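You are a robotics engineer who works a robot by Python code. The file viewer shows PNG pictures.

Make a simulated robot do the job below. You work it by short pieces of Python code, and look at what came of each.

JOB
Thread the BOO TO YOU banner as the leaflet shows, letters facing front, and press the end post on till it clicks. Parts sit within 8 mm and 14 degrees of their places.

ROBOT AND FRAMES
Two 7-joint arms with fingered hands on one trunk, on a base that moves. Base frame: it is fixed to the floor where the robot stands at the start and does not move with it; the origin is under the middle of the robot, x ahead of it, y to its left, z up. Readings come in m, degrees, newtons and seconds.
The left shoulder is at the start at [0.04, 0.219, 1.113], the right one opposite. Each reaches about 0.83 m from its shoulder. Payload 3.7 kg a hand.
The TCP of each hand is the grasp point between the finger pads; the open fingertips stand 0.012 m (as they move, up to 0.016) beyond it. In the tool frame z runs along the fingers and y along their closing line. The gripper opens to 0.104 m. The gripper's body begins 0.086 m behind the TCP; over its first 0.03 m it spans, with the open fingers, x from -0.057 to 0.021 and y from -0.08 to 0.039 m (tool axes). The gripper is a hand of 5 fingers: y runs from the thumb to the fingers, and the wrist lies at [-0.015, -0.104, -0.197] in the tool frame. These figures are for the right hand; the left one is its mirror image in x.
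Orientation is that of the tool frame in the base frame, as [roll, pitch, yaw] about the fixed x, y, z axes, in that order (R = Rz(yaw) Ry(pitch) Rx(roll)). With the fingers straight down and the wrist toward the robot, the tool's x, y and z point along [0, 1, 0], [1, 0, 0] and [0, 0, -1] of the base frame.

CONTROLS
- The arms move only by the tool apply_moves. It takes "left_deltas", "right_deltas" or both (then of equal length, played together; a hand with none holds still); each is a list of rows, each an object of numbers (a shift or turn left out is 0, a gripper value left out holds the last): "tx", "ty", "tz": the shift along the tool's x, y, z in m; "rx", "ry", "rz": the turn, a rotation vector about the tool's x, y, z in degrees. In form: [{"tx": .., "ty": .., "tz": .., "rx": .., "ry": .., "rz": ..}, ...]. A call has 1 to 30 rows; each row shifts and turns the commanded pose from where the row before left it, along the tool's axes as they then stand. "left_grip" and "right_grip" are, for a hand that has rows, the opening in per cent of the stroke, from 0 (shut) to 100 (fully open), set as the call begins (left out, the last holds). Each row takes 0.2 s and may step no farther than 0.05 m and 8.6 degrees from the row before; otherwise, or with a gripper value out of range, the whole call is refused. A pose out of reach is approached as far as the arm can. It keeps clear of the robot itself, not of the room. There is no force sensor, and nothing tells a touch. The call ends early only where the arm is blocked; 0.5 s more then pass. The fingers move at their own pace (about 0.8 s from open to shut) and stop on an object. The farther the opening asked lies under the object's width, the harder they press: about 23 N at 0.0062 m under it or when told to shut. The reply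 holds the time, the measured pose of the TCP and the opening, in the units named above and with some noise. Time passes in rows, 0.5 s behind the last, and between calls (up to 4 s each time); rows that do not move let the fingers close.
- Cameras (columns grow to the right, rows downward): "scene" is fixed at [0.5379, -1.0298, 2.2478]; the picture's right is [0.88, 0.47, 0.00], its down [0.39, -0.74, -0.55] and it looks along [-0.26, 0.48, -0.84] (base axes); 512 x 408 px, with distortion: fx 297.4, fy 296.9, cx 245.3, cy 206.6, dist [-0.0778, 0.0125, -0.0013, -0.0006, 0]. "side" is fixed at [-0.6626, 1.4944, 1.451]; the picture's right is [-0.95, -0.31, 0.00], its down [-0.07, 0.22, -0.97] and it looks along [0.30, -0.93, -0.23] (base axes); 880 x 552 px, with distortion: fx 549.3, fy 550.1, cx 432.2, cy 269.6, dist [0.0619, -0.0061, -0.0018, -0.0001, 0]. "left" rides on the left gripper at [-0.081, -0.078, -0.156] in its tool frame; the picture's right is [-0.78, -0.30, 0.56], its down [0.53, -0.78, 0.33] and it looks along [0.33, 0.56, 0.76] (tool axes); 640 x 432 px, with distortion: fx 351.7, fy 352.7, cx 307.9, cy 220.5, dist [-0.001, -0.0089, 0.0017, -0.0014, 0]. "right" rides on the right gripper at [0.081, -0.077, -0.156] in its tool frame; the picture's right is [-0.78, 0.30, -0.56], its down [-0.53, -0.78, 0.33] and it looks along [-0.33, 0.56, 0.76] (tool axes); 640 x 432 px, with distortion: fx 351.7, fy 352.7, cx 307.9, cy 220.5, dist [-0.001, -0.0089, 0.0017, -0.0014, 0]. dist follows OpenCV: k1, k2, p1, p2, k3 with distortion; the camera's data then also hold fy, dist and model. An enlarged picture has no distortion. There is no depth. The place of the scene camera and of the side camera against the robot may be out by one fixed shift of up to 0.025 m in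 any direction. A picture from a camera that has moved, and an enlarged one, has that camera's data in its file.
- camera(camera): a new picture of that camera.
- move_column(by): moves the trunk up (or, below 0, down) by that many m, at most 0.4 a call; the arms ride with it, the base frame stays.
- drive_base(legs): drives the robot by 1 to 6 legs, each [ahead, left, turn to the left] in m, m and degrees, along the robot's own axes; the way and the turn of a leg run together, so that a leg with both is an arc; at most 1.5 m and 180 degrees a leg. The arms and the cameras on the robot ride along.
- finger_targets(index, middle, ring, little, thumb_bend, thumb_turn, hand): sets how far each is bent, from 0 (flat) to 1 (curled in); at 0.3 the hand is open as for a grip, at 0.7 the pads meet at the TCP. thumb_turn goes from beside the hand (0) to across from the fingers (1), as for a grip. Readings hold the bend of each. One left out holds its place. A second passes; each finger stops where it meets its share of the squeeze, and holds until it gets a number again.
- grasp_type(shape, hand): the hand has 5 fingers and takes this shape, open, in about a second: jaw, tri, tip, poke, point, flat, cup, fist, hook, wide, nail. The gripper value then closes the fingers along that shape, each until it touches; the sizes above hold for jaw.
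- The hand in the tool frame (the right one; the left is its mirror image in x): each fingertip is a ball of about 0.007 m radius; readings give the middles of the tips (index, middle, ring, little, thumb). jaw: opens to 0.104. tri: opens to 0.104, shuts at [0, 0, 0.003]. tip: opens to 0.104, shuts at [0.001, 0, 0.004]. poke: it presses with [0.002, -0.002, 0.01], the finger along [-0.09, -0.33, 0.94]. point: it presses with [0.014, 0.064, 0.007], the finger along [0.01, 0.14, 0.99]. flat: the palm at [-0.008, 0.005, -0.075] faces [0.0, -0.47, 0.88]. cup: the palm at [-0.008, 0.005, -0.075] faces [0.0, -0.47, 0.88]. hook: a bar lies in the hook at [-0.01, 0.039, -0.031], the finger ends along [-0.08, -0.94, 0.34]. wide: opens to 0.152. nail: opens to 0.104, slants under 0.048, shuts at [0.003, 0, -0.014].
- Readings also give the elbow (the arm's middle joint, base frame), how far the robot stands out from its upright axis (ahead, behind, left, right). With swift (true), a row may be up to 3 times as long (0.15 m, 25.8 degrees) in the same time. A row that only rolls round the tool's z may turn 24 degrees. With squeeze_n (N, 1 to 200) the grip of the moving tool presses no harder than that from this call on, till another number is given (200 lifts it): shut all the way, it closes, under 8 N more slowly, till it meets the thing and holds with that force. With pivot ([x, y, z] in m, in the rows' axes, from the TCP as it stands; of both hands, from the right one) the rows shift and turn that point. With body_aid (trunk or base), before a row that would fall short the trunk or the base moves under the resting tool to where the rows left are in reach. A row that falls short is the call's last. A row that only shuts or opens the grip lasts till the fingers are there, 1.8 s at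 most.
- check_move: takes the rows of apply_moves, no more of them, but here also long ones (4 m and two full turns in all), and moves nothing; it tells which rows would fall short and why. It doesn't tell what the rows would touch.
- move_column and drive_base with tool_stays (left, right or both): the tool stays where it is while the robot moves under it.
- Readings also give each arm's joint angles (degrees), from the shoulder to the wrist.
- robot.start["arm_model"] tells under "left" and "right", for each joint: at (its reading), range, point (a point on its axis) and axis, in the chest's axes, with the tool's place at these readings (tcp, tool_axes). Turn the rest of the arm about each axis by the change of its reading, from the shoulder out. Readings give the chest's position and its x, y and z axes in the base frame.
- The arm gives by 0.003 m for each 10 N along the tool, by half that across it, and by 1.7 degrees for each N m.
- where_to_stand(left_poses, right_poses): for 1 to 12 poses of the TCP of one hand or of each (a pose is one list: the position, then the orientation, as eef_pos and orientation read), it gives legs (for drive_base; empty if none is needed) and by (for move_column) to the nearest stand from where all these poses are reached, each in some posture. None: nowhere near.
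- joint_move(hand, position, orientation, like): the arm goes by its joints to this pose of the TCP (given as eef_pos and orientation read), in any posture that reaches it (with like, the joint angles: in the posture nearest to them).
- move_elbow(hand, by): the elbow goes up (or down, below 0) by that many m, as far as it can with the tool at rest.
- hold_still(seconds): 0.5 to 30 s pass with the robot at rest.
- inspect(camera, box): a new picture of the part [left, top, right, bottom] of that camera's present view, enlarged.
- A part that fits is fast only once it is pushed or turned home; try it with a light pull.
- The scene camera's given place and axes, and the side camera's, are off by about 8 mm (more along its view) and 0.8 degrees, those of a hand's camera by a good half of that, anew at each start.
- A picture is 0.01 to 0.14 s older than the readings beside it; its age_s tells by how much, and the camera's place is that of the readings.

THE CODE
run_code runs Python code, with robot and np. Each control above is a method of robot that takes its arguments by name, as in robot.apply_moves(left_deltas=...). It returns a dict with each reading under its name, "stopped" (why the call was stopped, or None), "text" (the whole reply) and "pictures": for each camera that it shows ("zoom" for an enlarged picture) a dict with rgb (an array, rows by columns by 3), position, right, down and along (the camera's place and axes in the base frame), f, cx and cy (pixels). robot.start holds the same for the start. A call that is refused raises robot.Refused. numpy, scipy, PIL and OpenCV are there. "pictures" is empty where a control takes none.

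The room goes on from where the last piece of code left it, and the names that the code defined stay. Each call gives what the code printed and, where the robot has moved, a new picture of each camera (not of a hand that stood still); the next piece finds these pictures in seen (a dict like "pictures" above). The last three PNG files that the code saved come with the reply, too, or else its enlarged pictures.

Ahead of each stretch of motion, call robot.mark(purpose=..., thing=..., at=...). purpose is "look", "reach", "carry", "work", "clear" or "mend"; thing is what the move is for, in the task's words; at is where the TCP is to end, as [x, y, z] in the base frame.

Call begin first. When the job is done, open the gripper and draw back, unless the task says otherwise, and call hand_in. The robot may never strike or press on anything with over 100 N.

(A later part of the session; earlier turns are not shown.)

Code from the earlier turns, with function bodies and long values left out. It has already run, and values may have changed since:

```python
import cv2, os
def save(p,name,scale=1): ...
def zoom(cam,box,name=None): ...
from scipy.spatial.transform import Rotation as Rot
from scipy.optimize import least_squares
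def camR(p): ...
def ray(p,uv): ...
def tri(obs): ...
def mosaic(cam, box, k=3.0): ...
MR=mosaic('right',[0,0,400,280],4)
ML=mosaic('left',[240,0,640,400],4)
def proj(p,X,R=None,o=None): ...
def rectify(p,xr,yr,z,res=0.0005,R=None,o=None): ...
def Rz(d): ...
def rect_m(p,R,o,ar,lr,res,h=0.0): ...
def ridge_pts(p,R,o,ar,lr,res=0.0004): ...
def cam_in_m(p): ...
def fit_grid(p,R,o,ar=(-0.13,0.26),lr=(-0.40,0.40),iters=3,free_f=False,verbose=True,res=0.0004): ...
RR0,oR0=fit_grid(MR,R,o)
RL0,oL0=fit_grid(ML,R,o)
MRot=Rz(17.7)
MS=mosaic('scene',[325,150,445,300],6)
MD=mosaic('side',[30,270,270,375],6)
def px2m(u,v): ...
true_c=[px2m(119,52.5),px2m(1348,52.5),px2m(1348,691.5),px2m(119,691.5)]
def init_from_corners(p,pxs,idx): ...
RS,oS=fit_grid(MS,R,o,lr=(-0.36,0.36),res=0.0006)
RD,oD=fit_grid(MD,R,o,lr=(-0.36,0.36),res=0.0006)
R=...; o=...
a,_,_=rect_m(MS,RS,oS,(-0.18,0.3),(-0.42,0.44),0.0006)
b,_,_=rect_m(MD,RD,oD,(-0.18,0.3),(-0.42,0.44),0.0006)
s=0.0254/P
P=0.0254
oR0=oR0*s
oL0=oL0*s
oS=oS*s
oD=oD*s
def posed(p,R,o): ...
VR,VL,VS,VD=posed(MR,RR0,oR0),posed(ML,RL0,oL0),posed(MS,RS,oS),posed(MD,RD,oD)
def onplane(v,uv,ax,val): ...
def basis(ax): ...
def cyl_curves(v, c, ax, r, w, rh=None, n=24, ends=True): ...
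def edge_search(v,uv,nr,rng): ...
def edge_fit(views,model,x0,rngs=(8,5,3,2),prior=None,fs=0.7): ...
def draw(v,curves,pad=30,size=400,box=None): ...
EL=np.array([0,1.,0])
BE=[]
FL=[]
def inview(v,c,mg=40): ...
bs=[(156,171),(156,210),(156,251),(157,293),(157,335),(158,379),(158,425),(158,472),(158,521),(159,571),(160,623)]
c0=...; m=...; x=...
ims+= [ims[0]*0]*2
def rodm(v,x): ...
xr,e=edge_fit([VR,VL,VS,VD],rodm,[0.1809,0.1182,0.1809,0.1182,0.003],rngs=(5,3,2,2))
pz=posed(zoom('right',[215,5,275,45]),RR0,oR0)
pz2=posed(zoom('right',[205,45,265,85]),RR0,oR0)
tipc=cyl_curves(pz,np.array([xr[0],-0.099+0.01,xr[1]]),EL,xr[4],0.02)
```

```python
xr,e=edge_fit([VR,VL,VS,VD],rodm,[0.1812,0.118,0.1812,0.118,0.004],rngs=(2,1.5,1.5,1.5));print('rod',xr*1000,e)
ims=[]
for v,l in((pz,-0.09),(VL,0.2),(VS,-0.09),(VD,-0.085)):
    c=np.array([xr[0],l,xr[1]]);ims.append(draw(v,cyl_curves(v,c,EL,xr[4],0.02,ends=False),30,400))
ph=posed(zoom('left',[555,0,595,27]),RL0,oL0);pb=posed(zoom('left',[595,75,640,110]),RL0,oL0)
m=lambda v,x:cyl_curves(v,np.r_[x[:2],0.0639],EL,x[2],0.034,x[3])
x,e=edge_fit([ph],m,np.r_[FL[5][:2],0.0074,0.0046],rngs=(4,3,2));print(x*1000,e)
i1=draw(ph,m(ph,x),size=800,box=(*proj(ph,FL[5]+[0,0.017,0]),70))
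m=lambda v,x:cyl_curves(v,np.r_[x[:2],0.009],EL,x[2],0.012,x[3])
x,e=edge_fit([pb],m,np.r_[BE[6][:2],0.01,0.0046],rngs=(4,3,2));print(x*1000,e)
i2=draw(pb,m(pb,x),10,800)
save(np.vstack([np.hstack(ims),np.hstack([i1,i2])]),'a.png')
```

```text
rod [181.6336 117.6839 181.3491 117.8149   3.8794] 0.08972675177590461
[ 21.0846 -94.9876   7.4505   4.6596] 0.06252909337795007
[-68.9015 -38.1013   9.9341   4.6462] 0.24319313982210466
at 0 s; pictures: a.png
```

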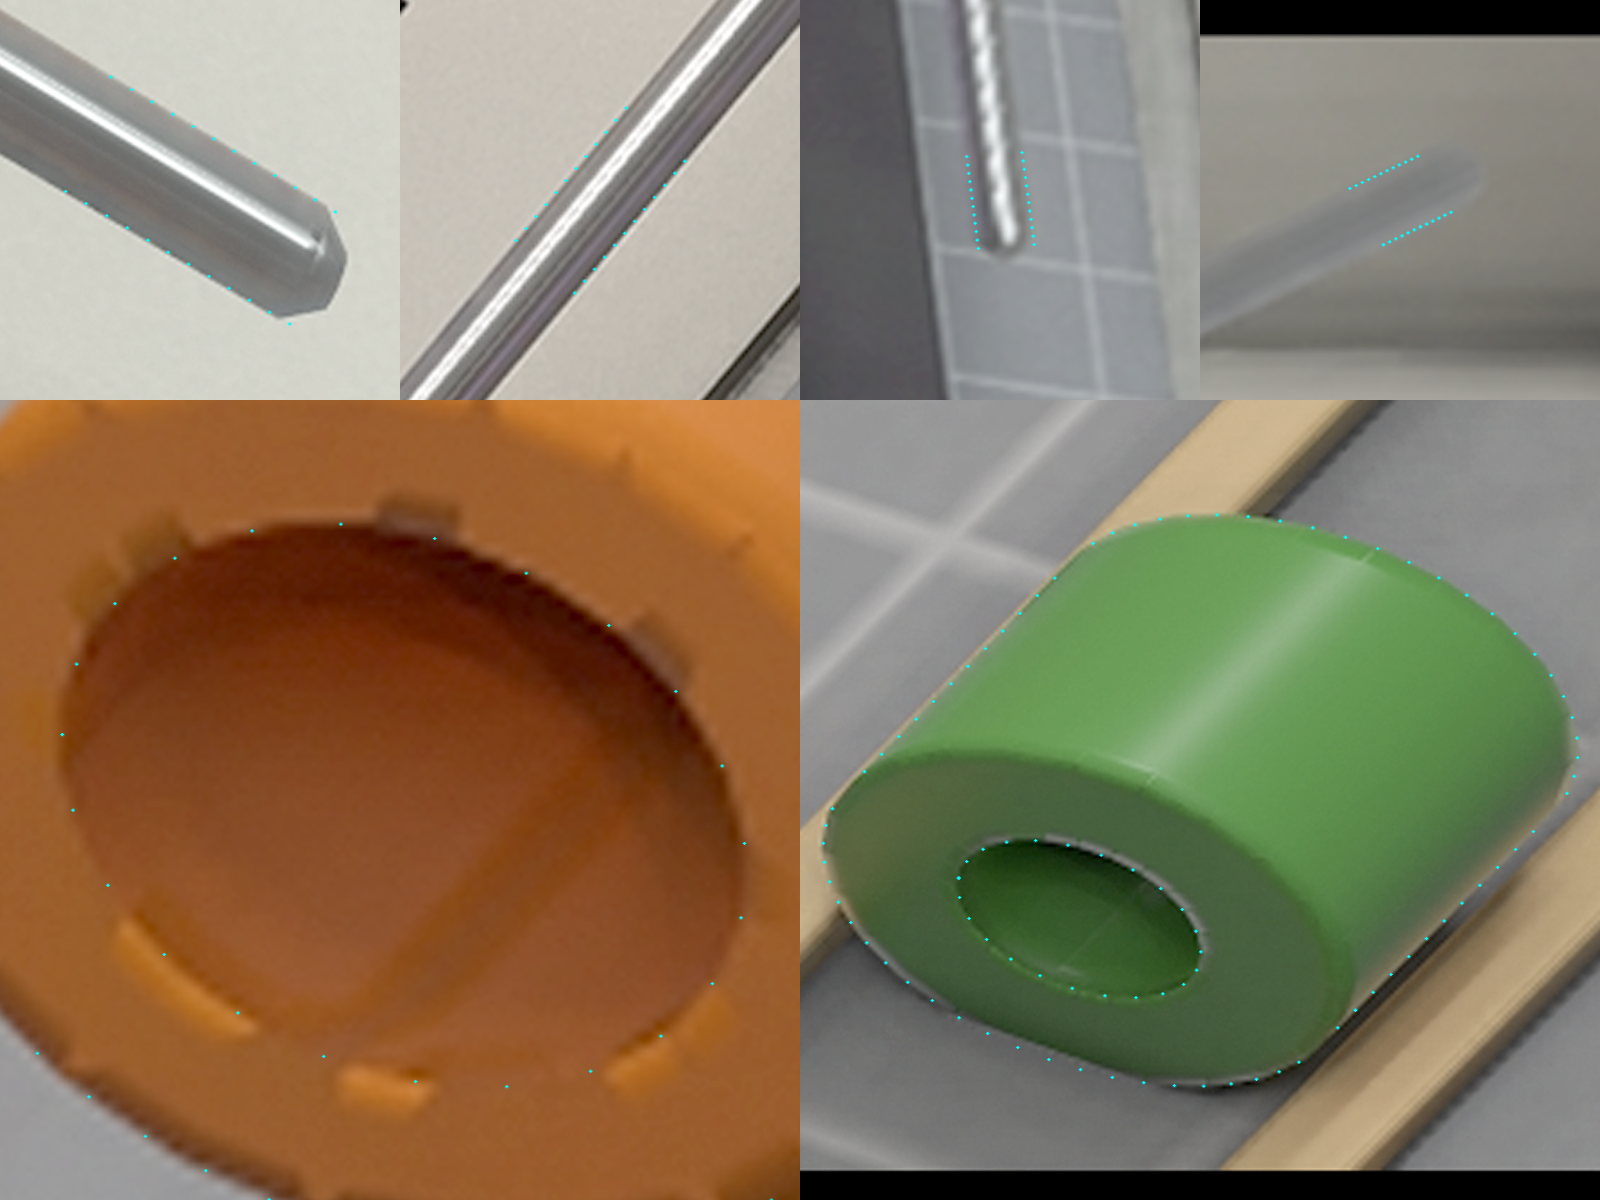

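```python
AM=robot.start['arm_model']
def fk(q,hand='right'):
    m=AM[hand];R=np.eye(3);t=np.zeros(3);pts=[]
    for i in range(7):
        ax=np.array(m['axis'][i]);ax=ax/np.linalg.norm(ax);p=np.array(m['point'][i]);pts.append(R@p+t)
        Ri=Rot.from_rotvec(ax*np.radians(q[i]-m['at'][i])).as_matrix()
        t=R@(p-Ri@p)+t;R=R@Ri
    return R@np.array(m['tcp'])+t,R@np.array(m['tool_axes']).T,np.array(pts)
RDOWN=np.array([[0,1,0],[1,0,0],[0,0,-1.]]).T
def ik(p,R,q0,hand='right',elz=None):
    rg=np.array(AM[hand]['range'])
    def r(q):
        pp,RR,pts=fk(q,hand)
        return np.r_[(pp-p)*100,Rot.from_matrix(RR.T@R).as_rotvec()*20,(q-q0)*0.0005,([] if elz is None else [(pts[3][2]-elz)*5])]
    s=least_squares(r,np.clip(q0,rg[:,0]+.1,rg[:,1]-.1),bounds=(rg[:,0],rg[:,1]));return s.x,np.linalg.norm(s.fun[:6])
q0=np.array(AM['right']['at'])
tg={'b1':(-0.069,0.25,0.012),'b11':(-0.069,-0.23,0.012),'f1':(0.021,0.255,0.067),'f8':(0.021,-0.235,0.1),'rod':(0.1814,-0.12,0.121),'post':(-0.024,-0.32,0.13),'peg':(0.1814,-0.112,0.18)}
for (a0,l0,dz) in[(-0.52,0.15,0.0),(-0.52,0.15,0.1),(-0.50,0.2,0.08)]:
    print(a0,l0,dz)
    ch=np.array([a0,l0,1.112+dz-0.869])
    for k,t in tg.items():
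        q,e=ik(np.array(t)-ch,RDOWN,q0,elz=0.0);print('  ',k,np.round(q),round(e,3),np.round(fk(q)[2][3]+ch,3))
MO=np.array([0.704,-0.0122,0.869])
print(robot.where_to_stand(right_poses=[list(MO+MRot@np.array(t))+[180,0,107.7] for t in tg.values()]))
z=zoom('scene',[200,170,360,290],'a')
b=zoom('side',[290,440,480,552],'b')
```

```text
-0.52 0.15 0.0
   b1 [  90.    1.  -97.   97. -127.   88.  -82.] 0.0 [-0.165 -0.056  0.243]
   b11 [  92.   84.  -99.  116. -116.   54. -139.] 0.0 [-0.43  -0.383  0.242]
   f1 [  89.   -2.  -86.   76. -128.   86. -102.] 0.0 [-0.166 -0.041  0.243]
   f8 [  88.   69.  -77.   95. -106.   67. -152.] 0.0 [-0.351 -0.359  0.243]
   rod [  88.   29.  -67.   51. -117.   71. -161.] 0.0 [-0.197 -0.209  0.243]
   post [  84.   80.  -67.   93.  -99.   71. -167.] 0.0 [-0.406 -0.378  0.243]
   peg [  87.   21.  -41.   46. -137.   83. -169.] 0.0 [-0.181 -0.17   0.244]
-0.52 0.15 0.1
   b1 [  91.   -5. -117.   92. -128.   72.  -69.] 0.0 [-0.167 -0.026  0.343]
   b11 [  97.   78. -125.  111. -134.   37. -122.] 0.0 [-0.4   -0.376  0.342]
   f1 [  91.   -4. -107.   74. -123.   69.  -91.] 0.0 [-0.167 -0.03   0.343]
   f8 [  91.   69. -100.   95. -111.   49. -145.] 0.0 [-0.352 -0.359  0.343]
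   rod [  90.   32.  -97.   53. -102.   51. -153.] 0.0 [-0.203 -0.221  0.343]
   post [  90.   82.  -93.   95. -100.   51. -163.] 0.0 [-0.418 -0.381  0.343]
   peg [  89.   31.  -80.   53. -111.   63. -156.] 0.0 [-0.201 -0.216  0.343]
-0.5 0.2 0.08
   b1 [  91.    6. -113.  106. -132.   78.  -68.] 0.0 [-0.145 -0.034  0.323]
   b11 [ 107.   87. -130.  110. -122.   36. -141.] 0.0 [-0.43  -0.335  0.32 ]
   f1 [  90.    7. -102.   89. -127.   76.  -90.] 0.0 [-0.145 -0.041  0.323]
   f8 [  90.   76.  -96.   94. -104.   50. -156.] 0.0 [-0.367 -0.322  0.323]
   rod [  90.   40.  -91.   59. -103.   54. -157.] 0.0 [-0.207 -0.209  0.323]
   post [ 138.   85. -141.   92.  -92.   49. -172.] 0.497 [-0.423 -0.334  0.344]
   peg [  89.   38.  -75.   58. -111.   66. -160.] 0.0 [-0.202 -0.201  0.323]
{'stopped': None, 'text': 'legs: [[0.225, 0.0, 0.0], [0.0, 0.0, 30.0]]\nby: 0.0', 'legs': [[0.225, 0.0, 0.0], [0.0, 0.0, 30.0]], 'by': 0.0, 'pictures': {}}
at 0 s; pictures: scene, side, a.png, b.png
```

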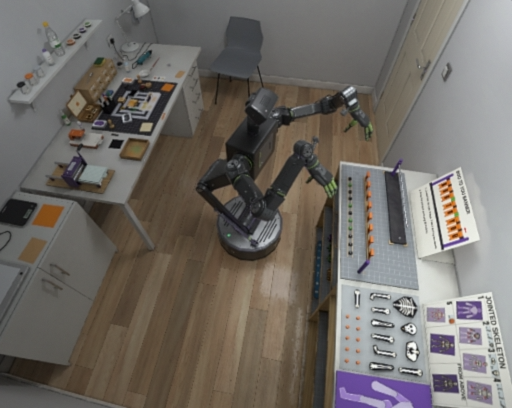

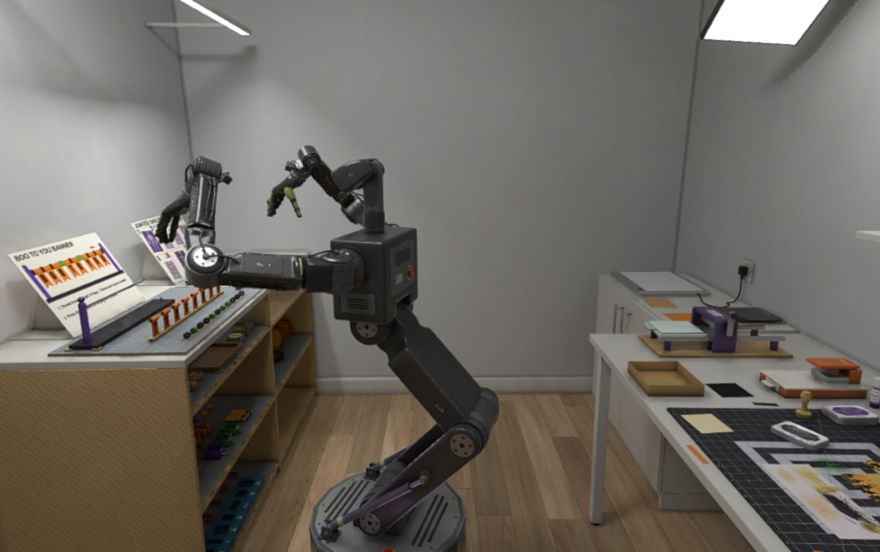

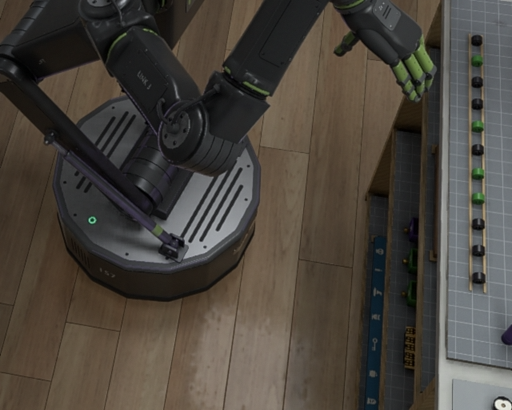

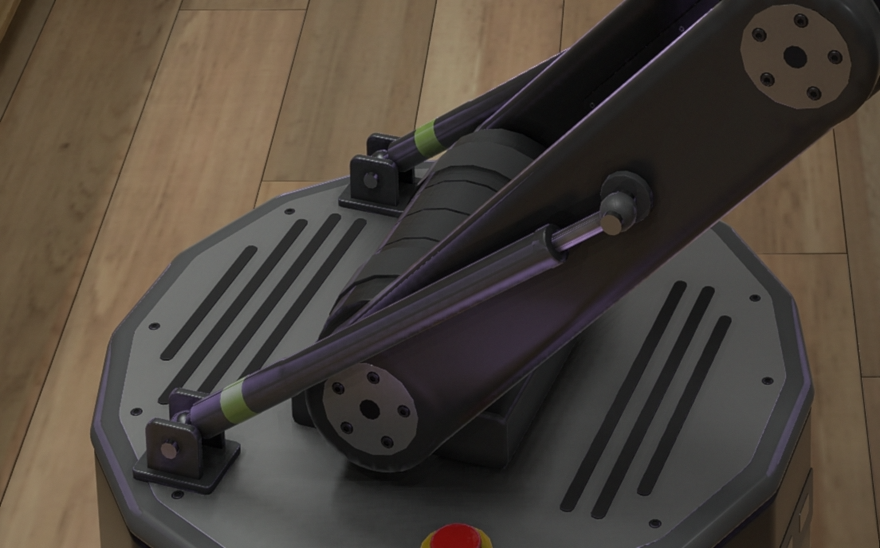

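```python
def Rof(o): return Rot.from_euler('xyz',o,degrees=True).as_matrix()
def toolpose(r,h='right'): return Rof(r[h+'_orientation']),np.array(r[h+'_eef_pos'],float)
S0=robot.start
rr=robot.inspect(camera='right',box=[290,170,370,230]);print(rr['text']);print([k for k in rr])
Rt,pt=toolpose(S0)
CR0=Rt.T@camR(MR);CP0=Rt.T@(MR['position']-pt);print(CR0.T,CP0)
f1=zoom('right',[290,170,390,240]);f2=zoom('right',[225,360,325,432])
tips=np.array(S0['right_fingertips'])
def sph(v,c,r,n=48,a0=0,a1=2*np.pi):
    d=c-v['position'];D=np.linalg.norm(d);d=d/D;e1=camR(v)[:,0];e1=e1-(e1@d)*d;e1/=np.linalg.norm(e1);e2=np.cross(d,e1)
    t=np.linspace(a0,a1,n);return c-d*r*r/D+r*np.sqrt(1-r*r/D/D)*(np.cos(t)[:,None]*e1+np.sin(t)[:,None]*e2)
v1=posed(f1,CR0,CP0);v2=posed(f2,CR0,CP0)
save(np.hstack([draw(v1,[sph(v1,tips[i],0.007) for i in range(4)],size=800,box=(320,217,320)),draw(v2,[sph(v2,tips[4],0.007)],size=800,box=(320,217,320))]),'a.png')
for (a0,l0,hd,dz) in[(-0.50,0.12,8,0.08),(-0.50,0.10,12,0.09)]:
    print(a0,l0,hd,dz)
    ch=np.array([a0,l0,1.112+dz-0.869]);Q=Rz(hd).T
    for k,t in tg.items():
      for elz in(-0.08,0.03):
        q,e=ik(Q@(np.array(t)-ch),Q@RDOWN,q0,elz=elz);print('  ',k,np.round(q),round(e,3),np.round(Q.T@fk(q)[2][3]+ch,3))
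```

```text
7.27 times; it has an f, cx and cy of its own
['stopped', 'text', '7.27 times; it has an f, cx and cy of its own', 'pictures']
[[-0.7768  0.2952 -0.5563]
 [-0.5343 -0.7765  0.3341]
 [-0.3334  0.5567  0.7609]] [ 0.0816 -0.0781 -0.1554]
-0.5 0.12 8 0.08
   b1 [  76.    4.  -97.   98. -141.   93.  -76.] 0.0 [-0.127 -0.053  0.243]
   b1 [  97.   -3. -119.   98. -123.   75.  -60.] 0.0 [-0.125 -0.016  0.353]
   b11 [ 125.   98. -147.  124. -137.   49. -126.] 0.021 [-0.405 -0.407  0.291]
   b11 [   7.   97.  -37.  124. -141.   40. -111.] 0.001 [-0.376 -0.403  0.351]
   f1 [  75.    4.  -81.   83. -143.   91.  -97.] 0.0 [-0.128 -0.049  0.243]
   f1 [  96.    1. -110.   83. -119.   73.  -82.] 0.0 [-0.12  -0.037  0.353]
   f8 [  21.   74.  -15.  110. -122.   70. -147.] 0.0 [-0.339 -0.385  0.243]
   f8 [ 131.   81. -141.  110. -114.   50. -135.] 0.0 [-0.334 -0.393  0.352]
   rod [  68.   43.  -52.   74. -131.   74. -150.] 0.0 [-0.176 -0.263  0.243]
   rod [  99.   47. -106.   74. -106.   53. -137.] 0.0 [-0.177 -0.279  0.353]
   post [ 159.  107. -145.  109. -112.   72. -163.] 0.0 [-0.403 -0.398  0.243]
   post [  55.  100.  -59.  109. -100.   50. -156.] 0.0 [-0.412 -0.408  0.352]
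   peg [  69.   37.  -38.   73. -138.   86. -155.] 0.0 [-0.16  -0.236  0.243]
   peg [  97.   47.  -92.   73. -108.   64. -141.] 0.0 [-0.175 -0.276  0.353]
-0.5 0.1 12 0.09
   b1 [  76.    5.  -98.   96. -141.   93.  -73.] 0.0 [-0.115 -0.049  0.253]
   b1 [  97.   -3. -121.   96. -122.   75.  -57.] 0.0 [-0.117 -0.009  0.363]
   b11 [ 125.  104. -147.  127. -141.   52. -125.] 0.015 [-0.399 -0.419  0.281]
   b11 [  28.   98.  -62.  127. -148.   41. -104.] 0.0 [-0.356 -0.417  0.362]
   f1 [  75.    5.  -83.   82. -143.   91.  -94.] 0.0 [-0.115 -0.052  0.253]
   f1 [  96.    2. -112.   82. -119.   73.  -78.] 0.0 [-0.109 -0.035  0.363]
   f8 [   2.   75.    1.  114. -124.   69. -142.] 0.0 [-0.331 -0.402  0.253]
   f8 [ 139.   88. -147.  114. -119.   54. -132.] 0.011 [-0.325 -0.411  0.339]
   rod [  66.   48.  -53.   79. -131.   74. -144.] 0.0 [-0.167 -0.285  0.253]
   rod [ 100.   52. -108.   79. -109.   53. -131.] 0.0 [-0.164 -0.296  0.363]
   post [ 141.  110. -129.  114. -113.   70. -159.] 0.0 [-0.401 -0.414  0.253]
   post [  67.  105.  -73.  114. -104.   49. -151.] 0.0 [-0.406 -0.423  0.363]
   peg [  67.   43.  -41.   79. -135.   85. -150.] 0.0 [-0.152 -0.262  0.253]
   peg [  98.   52.  -95.   79. -110.   64. -136.] 0.0 [-0.163 -0.295  0.363]
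at 0 s; pictures: a.png
```

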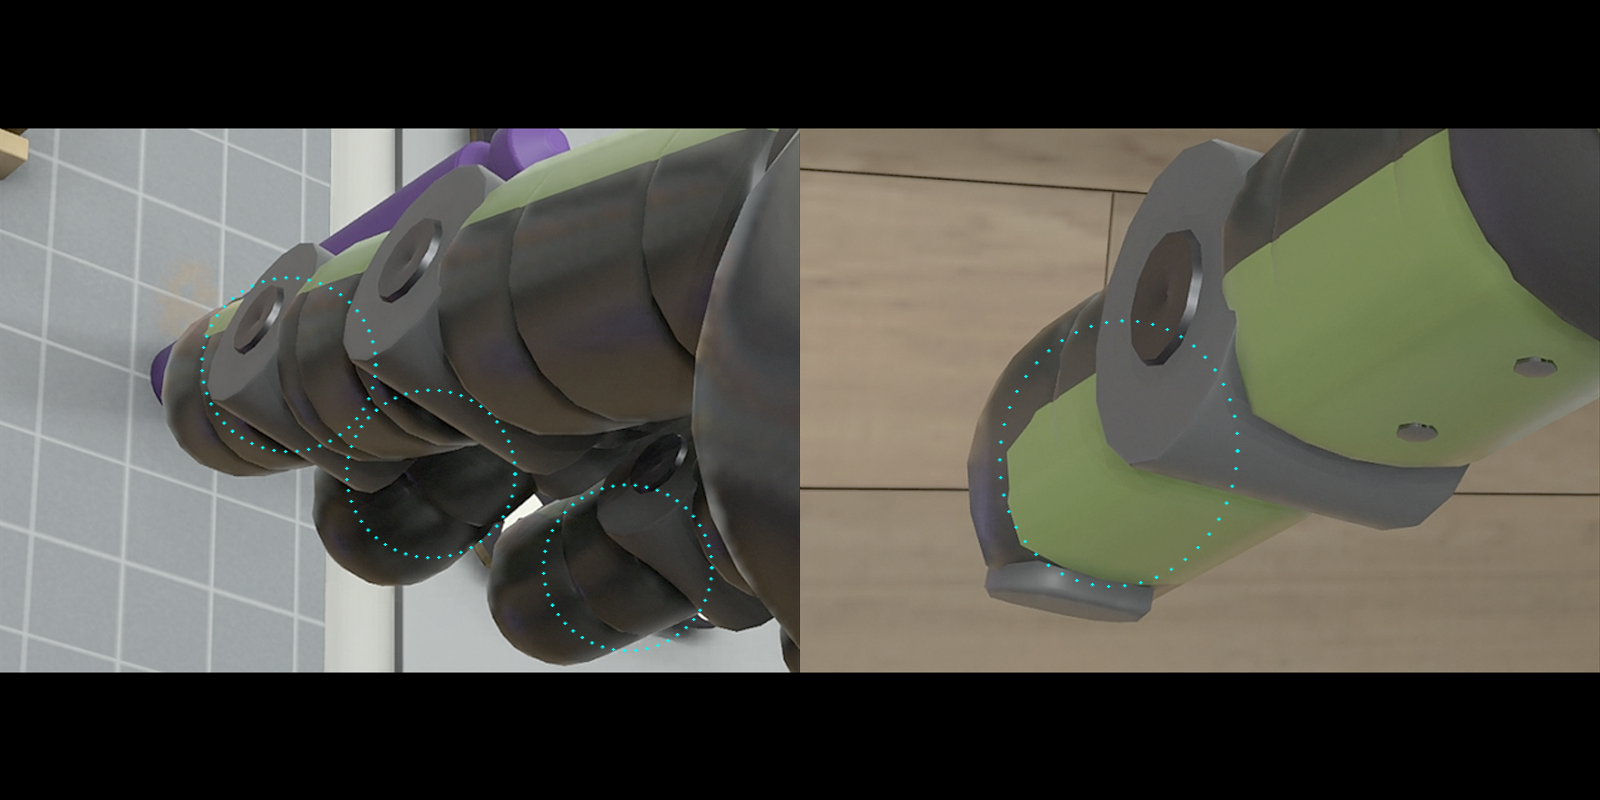

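```python
T=MO+MRot@np.array([-0.52,0.14,0]);x0,y0,h0=S0['robot x, y, heading'];th=17.7+5-h0
d=Rz(-(h0+th/2))@np.array([T[0]-x0,T[1]-y0,0]);d*=np.radians(th/2)/np.sin(np.radians(th/2));print(d,th)
b=MO+MRot@BE[8]
robot.mark(purpose='reach',thing='first black bead',at=[float(v) for v in b])
r1=robot.move_column(by=0.07);print(r1['text'])
r2=robot.drive_base(legs=[[float(d[0]),float(d[1]),float(th)]]);print(r2['text'])
```

```text
[ 0.1576 -0.0691  0.    ] 23.0
time_s: 1.4
left_eef_pos: [0.5001, 0.2374, 1.2502]
left_orientation: [-179.9, 0.1, 90.0]
left_width: 0.1036
left_shape: jaw
left_bend: [0.3, 0.3, 0.3, 0.3, 0.3, 0.97]
left_fingertips: [[-0.0061, 0.0584, 0.0025], [0.0117, 0.0584, 0.0041], [0.0286, 0.0599, -0.0002], [0.0424, 0.0569, -0.0185], [0.0003, -0.0588, 0.0023]]
left_joint angles: [97.2, 40.5, -45.5, 95.0, 67.9, -114.1, 40.9]
left_elbow: [0.2869, 0.4135, 1.2275]
right_eef_pos: [0.453, -0.1885, 1.2741]
right_orientation: [-179.8, 0.0, 89.9]
right_width: 0.1038
right_shape: jaw
right_bend: [0.3, 0.3, 0.3, 0.3, 0.3, 0.97]
right_fingertips: [[0.006, 0.0581, 0.0023], [-0.0108, 0.0594, 0.0044], [-0.0289, 0.0596, -0.0005], [-0.0431, 0.0576, -0.0189], [0.0005, -0.0591, 0.003]]
right_joint angles: [108.0, 39.3, -54.2, 100.7, -101.3, 115.2, -125.7]
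right_elbow: [0.2823, -0.4073, 1.2731]
trunk travel left (down, up): [-0.42, 0.051]
robot x, y, heading: [-0.0008, 0.0, -0.3]
stands out: [0.575, 0.329, 0.494, 0.485]
chest position: [0.0024, 0.0012, 1.1828]
chest axes: [[1.0, 0.0, -0.0026], [0.0, 1.0, -0.0002], [0.0026, 0.0002, 1.0]]
time_s: 3.6
left_eef_pos: [0.5332, 0.3758, 1.25]
left_orientation: [-179.8, 0.0, 112.9]
left_width: 0.1036
left_shape: jaw
left_bend: [0.3, 0.3, 0.3, 0.3, 0.3, 0.97]
left_fingertips: [[-0.0061, 0.0584, 0.0025], [0.0117, 0.0584, 0.0041], [0.0286, 0.0599, -0.0002], [0.0424, 0.0569, -0.0185], [0.0003, -0.0588, 0.0023]]
left_joint angles: [97.2, 40.4, -45.5, 95.0, 67.9, -114.2, 40.9]
left_elbow: [0.2691, 0.4571, 1.2287]
right_eef_pos: [0.6545, -0.0319, 1.2746]
right_orientation: [-179.8, 0.0, 112.9]
right_width: 0.1039
right_shape: jaw
right_bend: [0.3, 0.3, 0.3, 0.3, 0.3, 0.97]
right_fingertips: [[0.006, 0.0581, 0.0023], [-0.0108, 0.0594, 0.0044], [-0.0289, 0.0596, -0.0005], [-0.0431, 0.0576, -0.0189], [0.0005, -0.0591, 0.003]]
right_joint angles: [108.1, 39.2, -54.2, 100.6, -101.2, 115.3, -125.7]
right_elbow: [0.5793, -0.3014, 1.2723]
trunk travel left (down, up): [-0.42, 0.051]
robot x, y, heading: [0.1646, -0.0359, 22.9]
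stands out: [0.576, 0.329, 0.494, 0.485]
chest position: [0.168, -0.0347, 1.1828]
chest axes: [[0.921, 0.3895, -0.0032], [-0.3895, 0.921, 0.0], [0.0029, 0.0013, 1.0]]
at 4 s; pictures: scene, right, left, side
```

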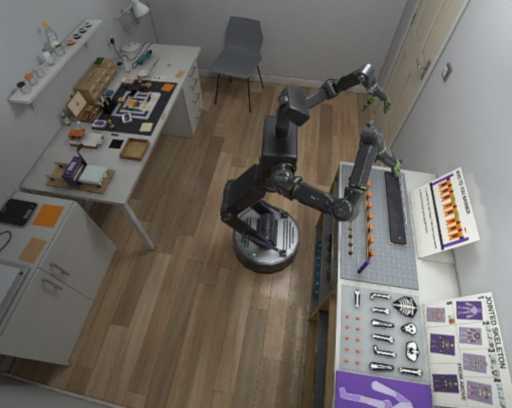

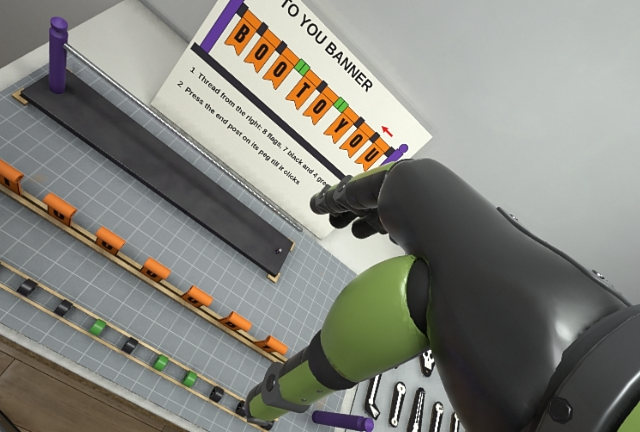

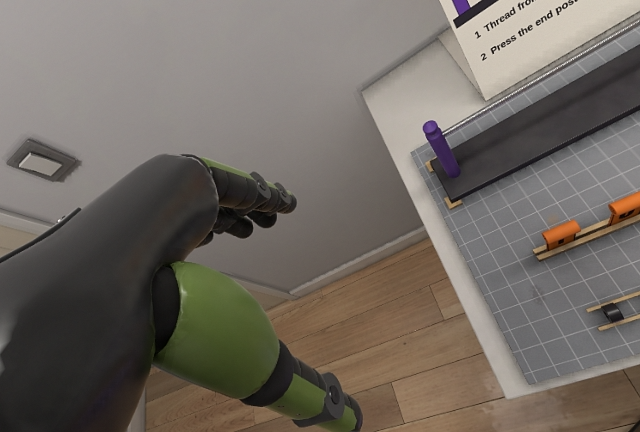

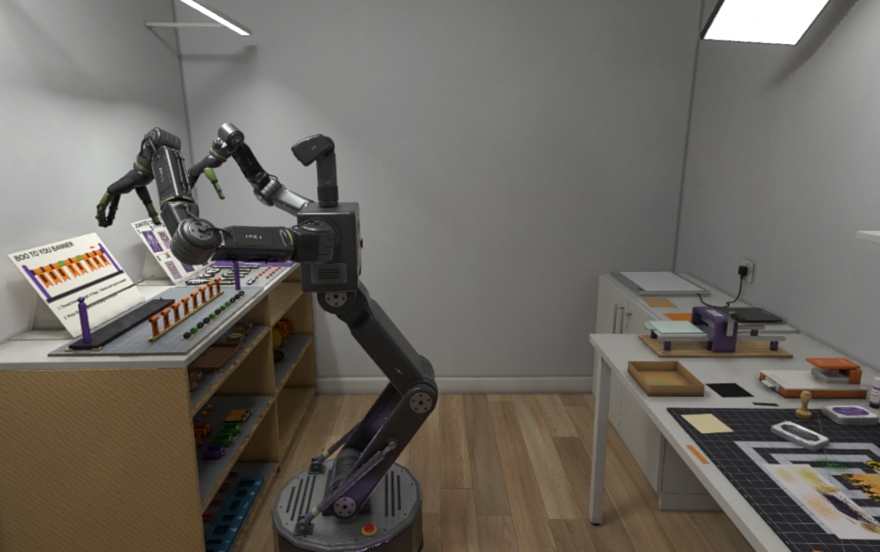

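```python
M1=mosaic('right',[0,0,400,432],3)
# carry over the mount error seen at the start
Rn0,on0=cam_in_m(MR);dR=Rn0.T@RR0;dp=Rn0.T@(oR0-on0)
Rn,on=cam_in_m(M1);R1,o1=fit_grid(M1,Rn@dR,on+Rn@dp)
print(dp,Rn.T@(o1-on),np.degrees(Rot.from_matrix(dR).as_rotvec()),np.degrees(Rot.from_matrix(Rn.T@R1).as_rotvec()))
V1=posed(M1,R1,o1)
Rp,op=fit_grid(seen['right'],R1,o1,res=0.0007);print('plain',(op-o1)*1000,np.degrees(Rot.from_matrix(R1.T@Rp).as_rotvec()))
EH=np.array([0,0,1.])
pp=posed(zoom('right',[300,395,385,432]),R1,o1);pl=posed(zoom('right',[20,10,110,100]),R1,o1)
pd=posed(zoom('side',[170,250,290,320]),RD,oD)
c=np.array([-0.0242,-0.3205,0.055]);c2=np.array([0.1814,0.317,0.07])
save(np.vstack([np.hstack([draw(pp,cyl_curves(pp,c,EH,0.01,0.11),size=800,box=(320,217,320)),draw(pl,cyl_curves(pl,c2,EH,0.01,0.11),size=800,box=(320,217,220))])]),'a.png')
save(draw(pd,cyl_curves(pd,c,EH,0.01,0.11),size=1000,box=(440,274,440)),'b.png')
save(draw(V1,[c for b in BE for c in cyl_curves(V1,b,EL,0.01,0.012,n=8)]+[c for b in FL for c in cyl_curves(V1,b,EL,0.0075,0.034,n=8)],size=1300,box=(600,648,650)),'c.png')
```

```text
grid n 6346 med 0.021 mm inl 0.96
[ 0.0034 -0.0008 -0.0033] [ 0.0024 -0.0001 -0.003 ] [-0.102   0.3894  0.2401] [-0.1203  0.4347  0.2771]
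grid n 3365 med 0.099 mm inl 0.82
plain [ 0.6146 -0.1663  0.4537] [-0.0786 -0.0149 -0.0301]
at 4 s; pictures: a.png, b.png, c.png
```

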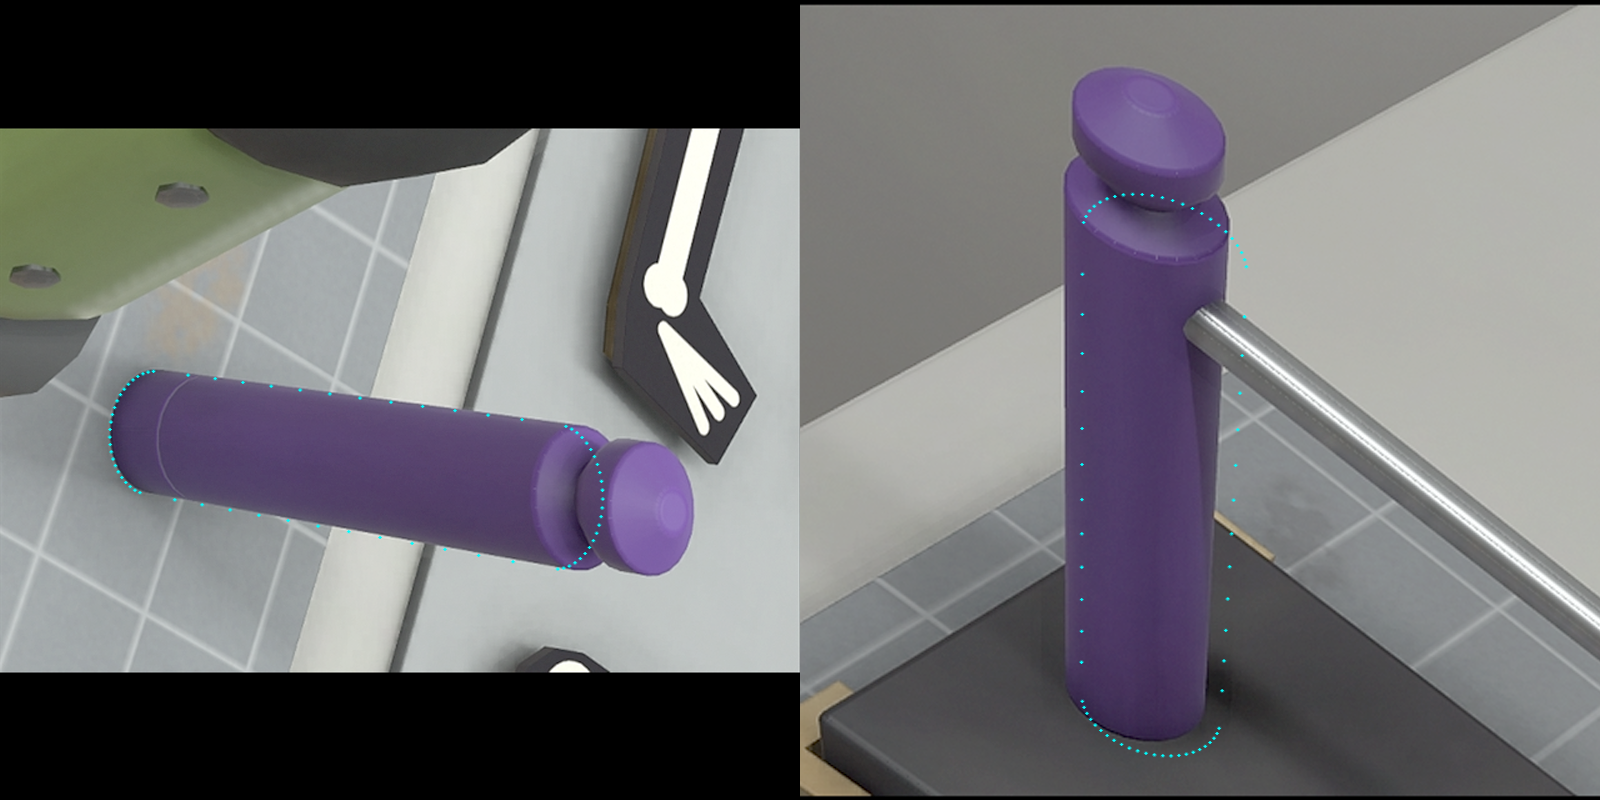

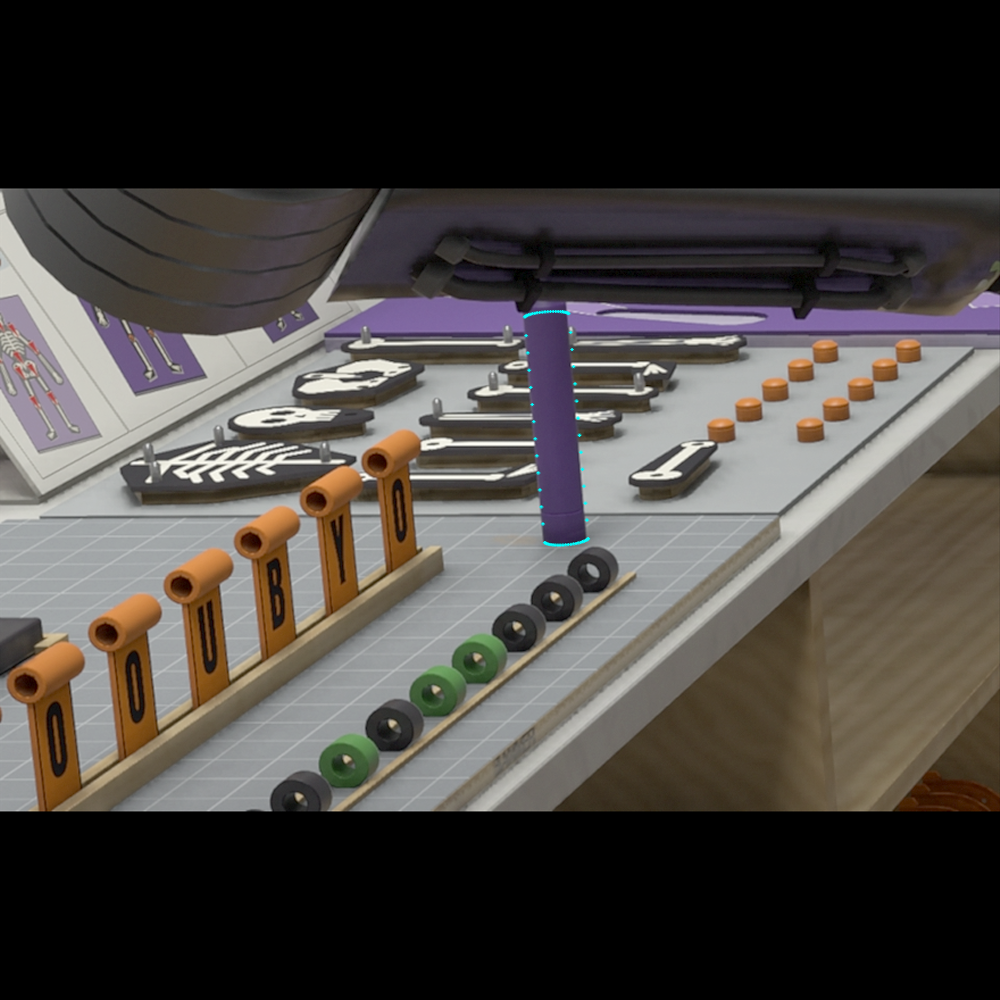

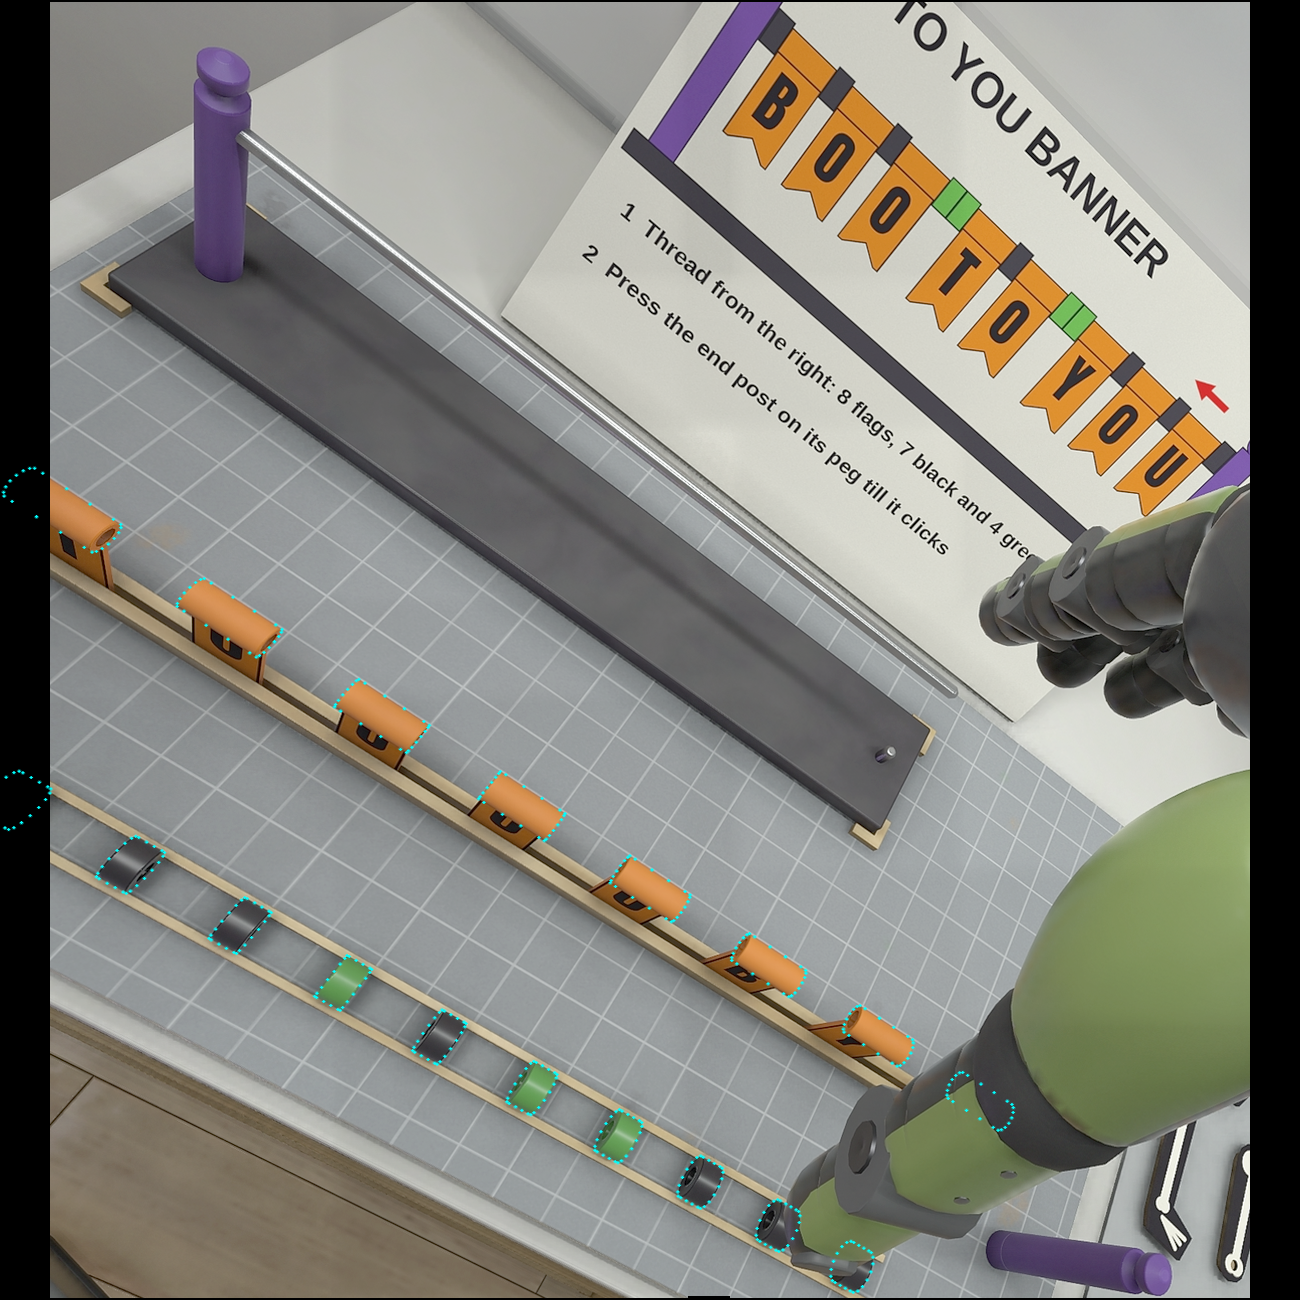

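```python
def rodm(v,x):
    p0=np.array([x[0],-0.1,x[1]]);p1=np.array([x[2],0.3,x[3]])
    lr=v['lr'];c=p0+(p1-p0)*(np.mean(lr)+0.1)/0.4
    return cyl_curves(v,c,p1-p0,x[4],(lr[1]-lr[0])/0.84,n=60,ends=False)
VR['lr']=(-0.093,-0.04);VL['lr']=(0.06,0.28);VS['lr']=(-0.09,0.29);VD['lr']=(-0.05,0.28);V1['lr']=(-0.09,0.28)
xr,e=edge_fit([VR,VL,V1,VD],rodm,xr,rngs=(1.5,1.5,1.5));print('rod',xr*1000,e)
m=lambda v,x:cyl_curves(v,np.r_[x[:2],0.06],EH,x[2],0.1,ends=False,n=60)
x,e=edge_fit([pp,pd,VS],m,[-0.0242,-0.3205,0.0097],rngs=(4,2,2));print('post',x*1000,e);POST=x
m=lambda v,x:cyl_curves(v,np.r_[x[:2],0.07],EH,x[2],0.1,ends=False,n=60)
x,e=edge_fit([pl,VD,VS],m,[0.1814,0.32,0.0097],rngs=(8,4,2,2));print('lpost',x*1000,e);LPOST=x
print('post top',onplane(pp,(672*0.8,(511-400)*0.8+217),1,POST[1]),'shoulder',onplane(pp,(535*0.8,(492-400)*0.8+217),1,POST[1]+0.0095))
pk=posed(zoom('right',[255,215,320,265]),R1,o1)
print('peg top',tri([(pz2,(0,0))]) if 0 else '')
save(pz2,'a.png');save(pk,'b.png');save(pz,'c.png')
```

```text
rod [181.1048 118.0662 181.3461 117.8228   3.8927] 0.08090686527714416
post [ -23.9417 -320.1396    9.9288] 0.28960535282135713
lpost [181.1916 319.794    9.8747] 0.23088965168998912
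post top [-0.0239 -0.3201  0.1369] shoulder [-0.027  -0.3106  0.1169]
peg top
at 4 s; pictures: a.png, b.png, c.png
```

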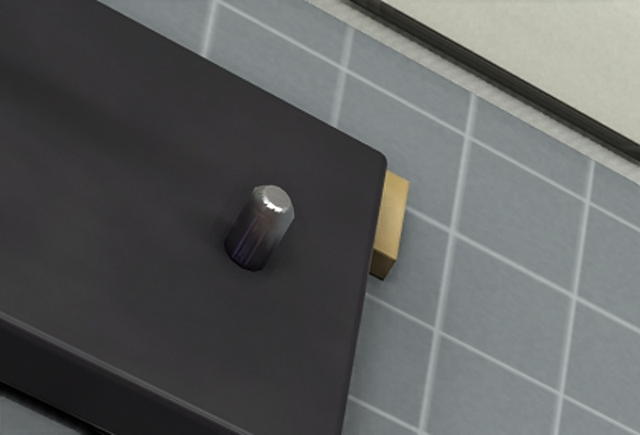

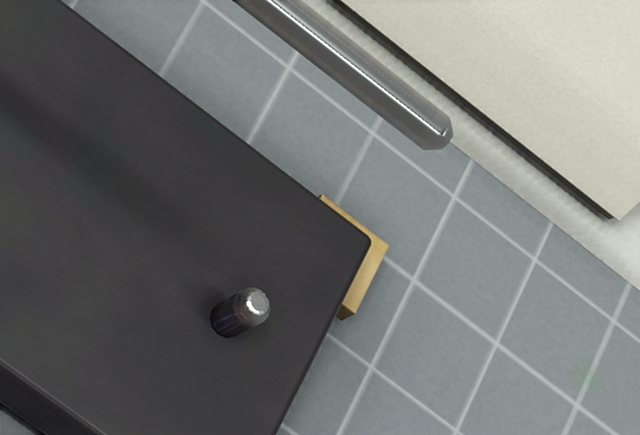

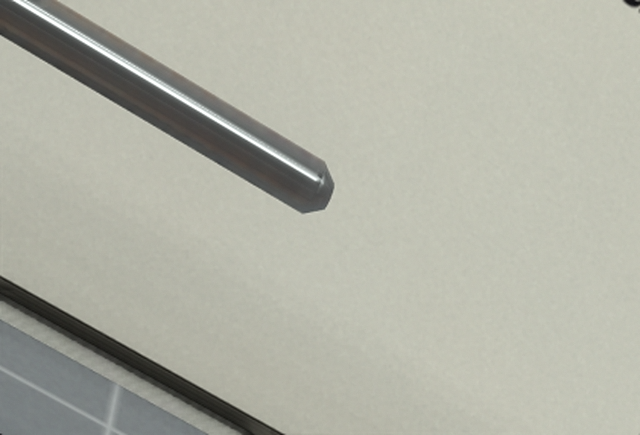

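```python
print('peg top',tri([(pz2,(276,197)),(pk,(257,301)),(VD,(808.5,160.5))]))
print('board top',onplane(pz2,(241,268.5),0,0.1812-0.0038))
print('tip',onplane(pz,(328,192),0,0.1812))
ROD=np.array([0.1812,-0.100,0.118])
# nominal mount from the many readings
DATA=[(S0,RR0,oR0),(r2,R1,o1)]
def tool_in_m(r): 
    R,p=toolpose(r);return MRot.T@R,MRot.T@(p-MO)
Rs=[tool_in_m(r)[0].T@R for r,R,o in DATA];print([np.degrees(Rot.from_matrix(CR0.T@x).as_rotvec()) for x in Rs])
print([tool_in_m(r)[0].T@(o-tool_in_m(r)[1]) for r,R,o in DATA])
CR=Rot.from_matrix(Rs).mean().as_matrix()
f1=zoom('right',[300,175,390,245]);f2=zoom('right',[235,370,315,432])
def tipm(v,x):
    if v['k']==1: return [sph(v,tips[0]-x[:3],x[3],16,np.radians(85),np.radians(200)),sph(v,tips[1]-x[:3],x[3],16,np.radians(60),np.radians(180)),sph(v,tips[2]-x[:3],x[3],16,np.radians(60),np.radians(200))]
    return [sph(v,tips[4]-x[:3],x[4],24,np.radians(150),np.radians(215))]
CPn=np.array([0.081,-0.077,-0.156])
v1=posed(f1,CR,CPn);v1['k']=1;v2=posed(f2,CR,CPn);v2['k']=2
x=np.array([0,0,0,0.007,0.007])
save(np.hstack([draw(v1,tipm(v1,x),size=800,box=(320,217,320)),draw(v2,tipm(v2,x),size=800,box=(320,217,320))]),'a.png')
```

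```text
peg top (array([ 0.1809, -0.1114,  0.0299]), [0.0002, 0.0003, 0.0005])
board top [ 0.1774 -0.1115  0.0157]
tip [ 0.1812 -0.0997  0.1186]
[array([-0.102 ,  0.3894,  0.2401]), array([-0.1373,  0.3725,  0.1851])]
[array([ 0.0805, -0.0783, -0.16  ]), array([ 0.0797, -0.078 , -0.16  ])]
at 4 s; pictures: a.png
```

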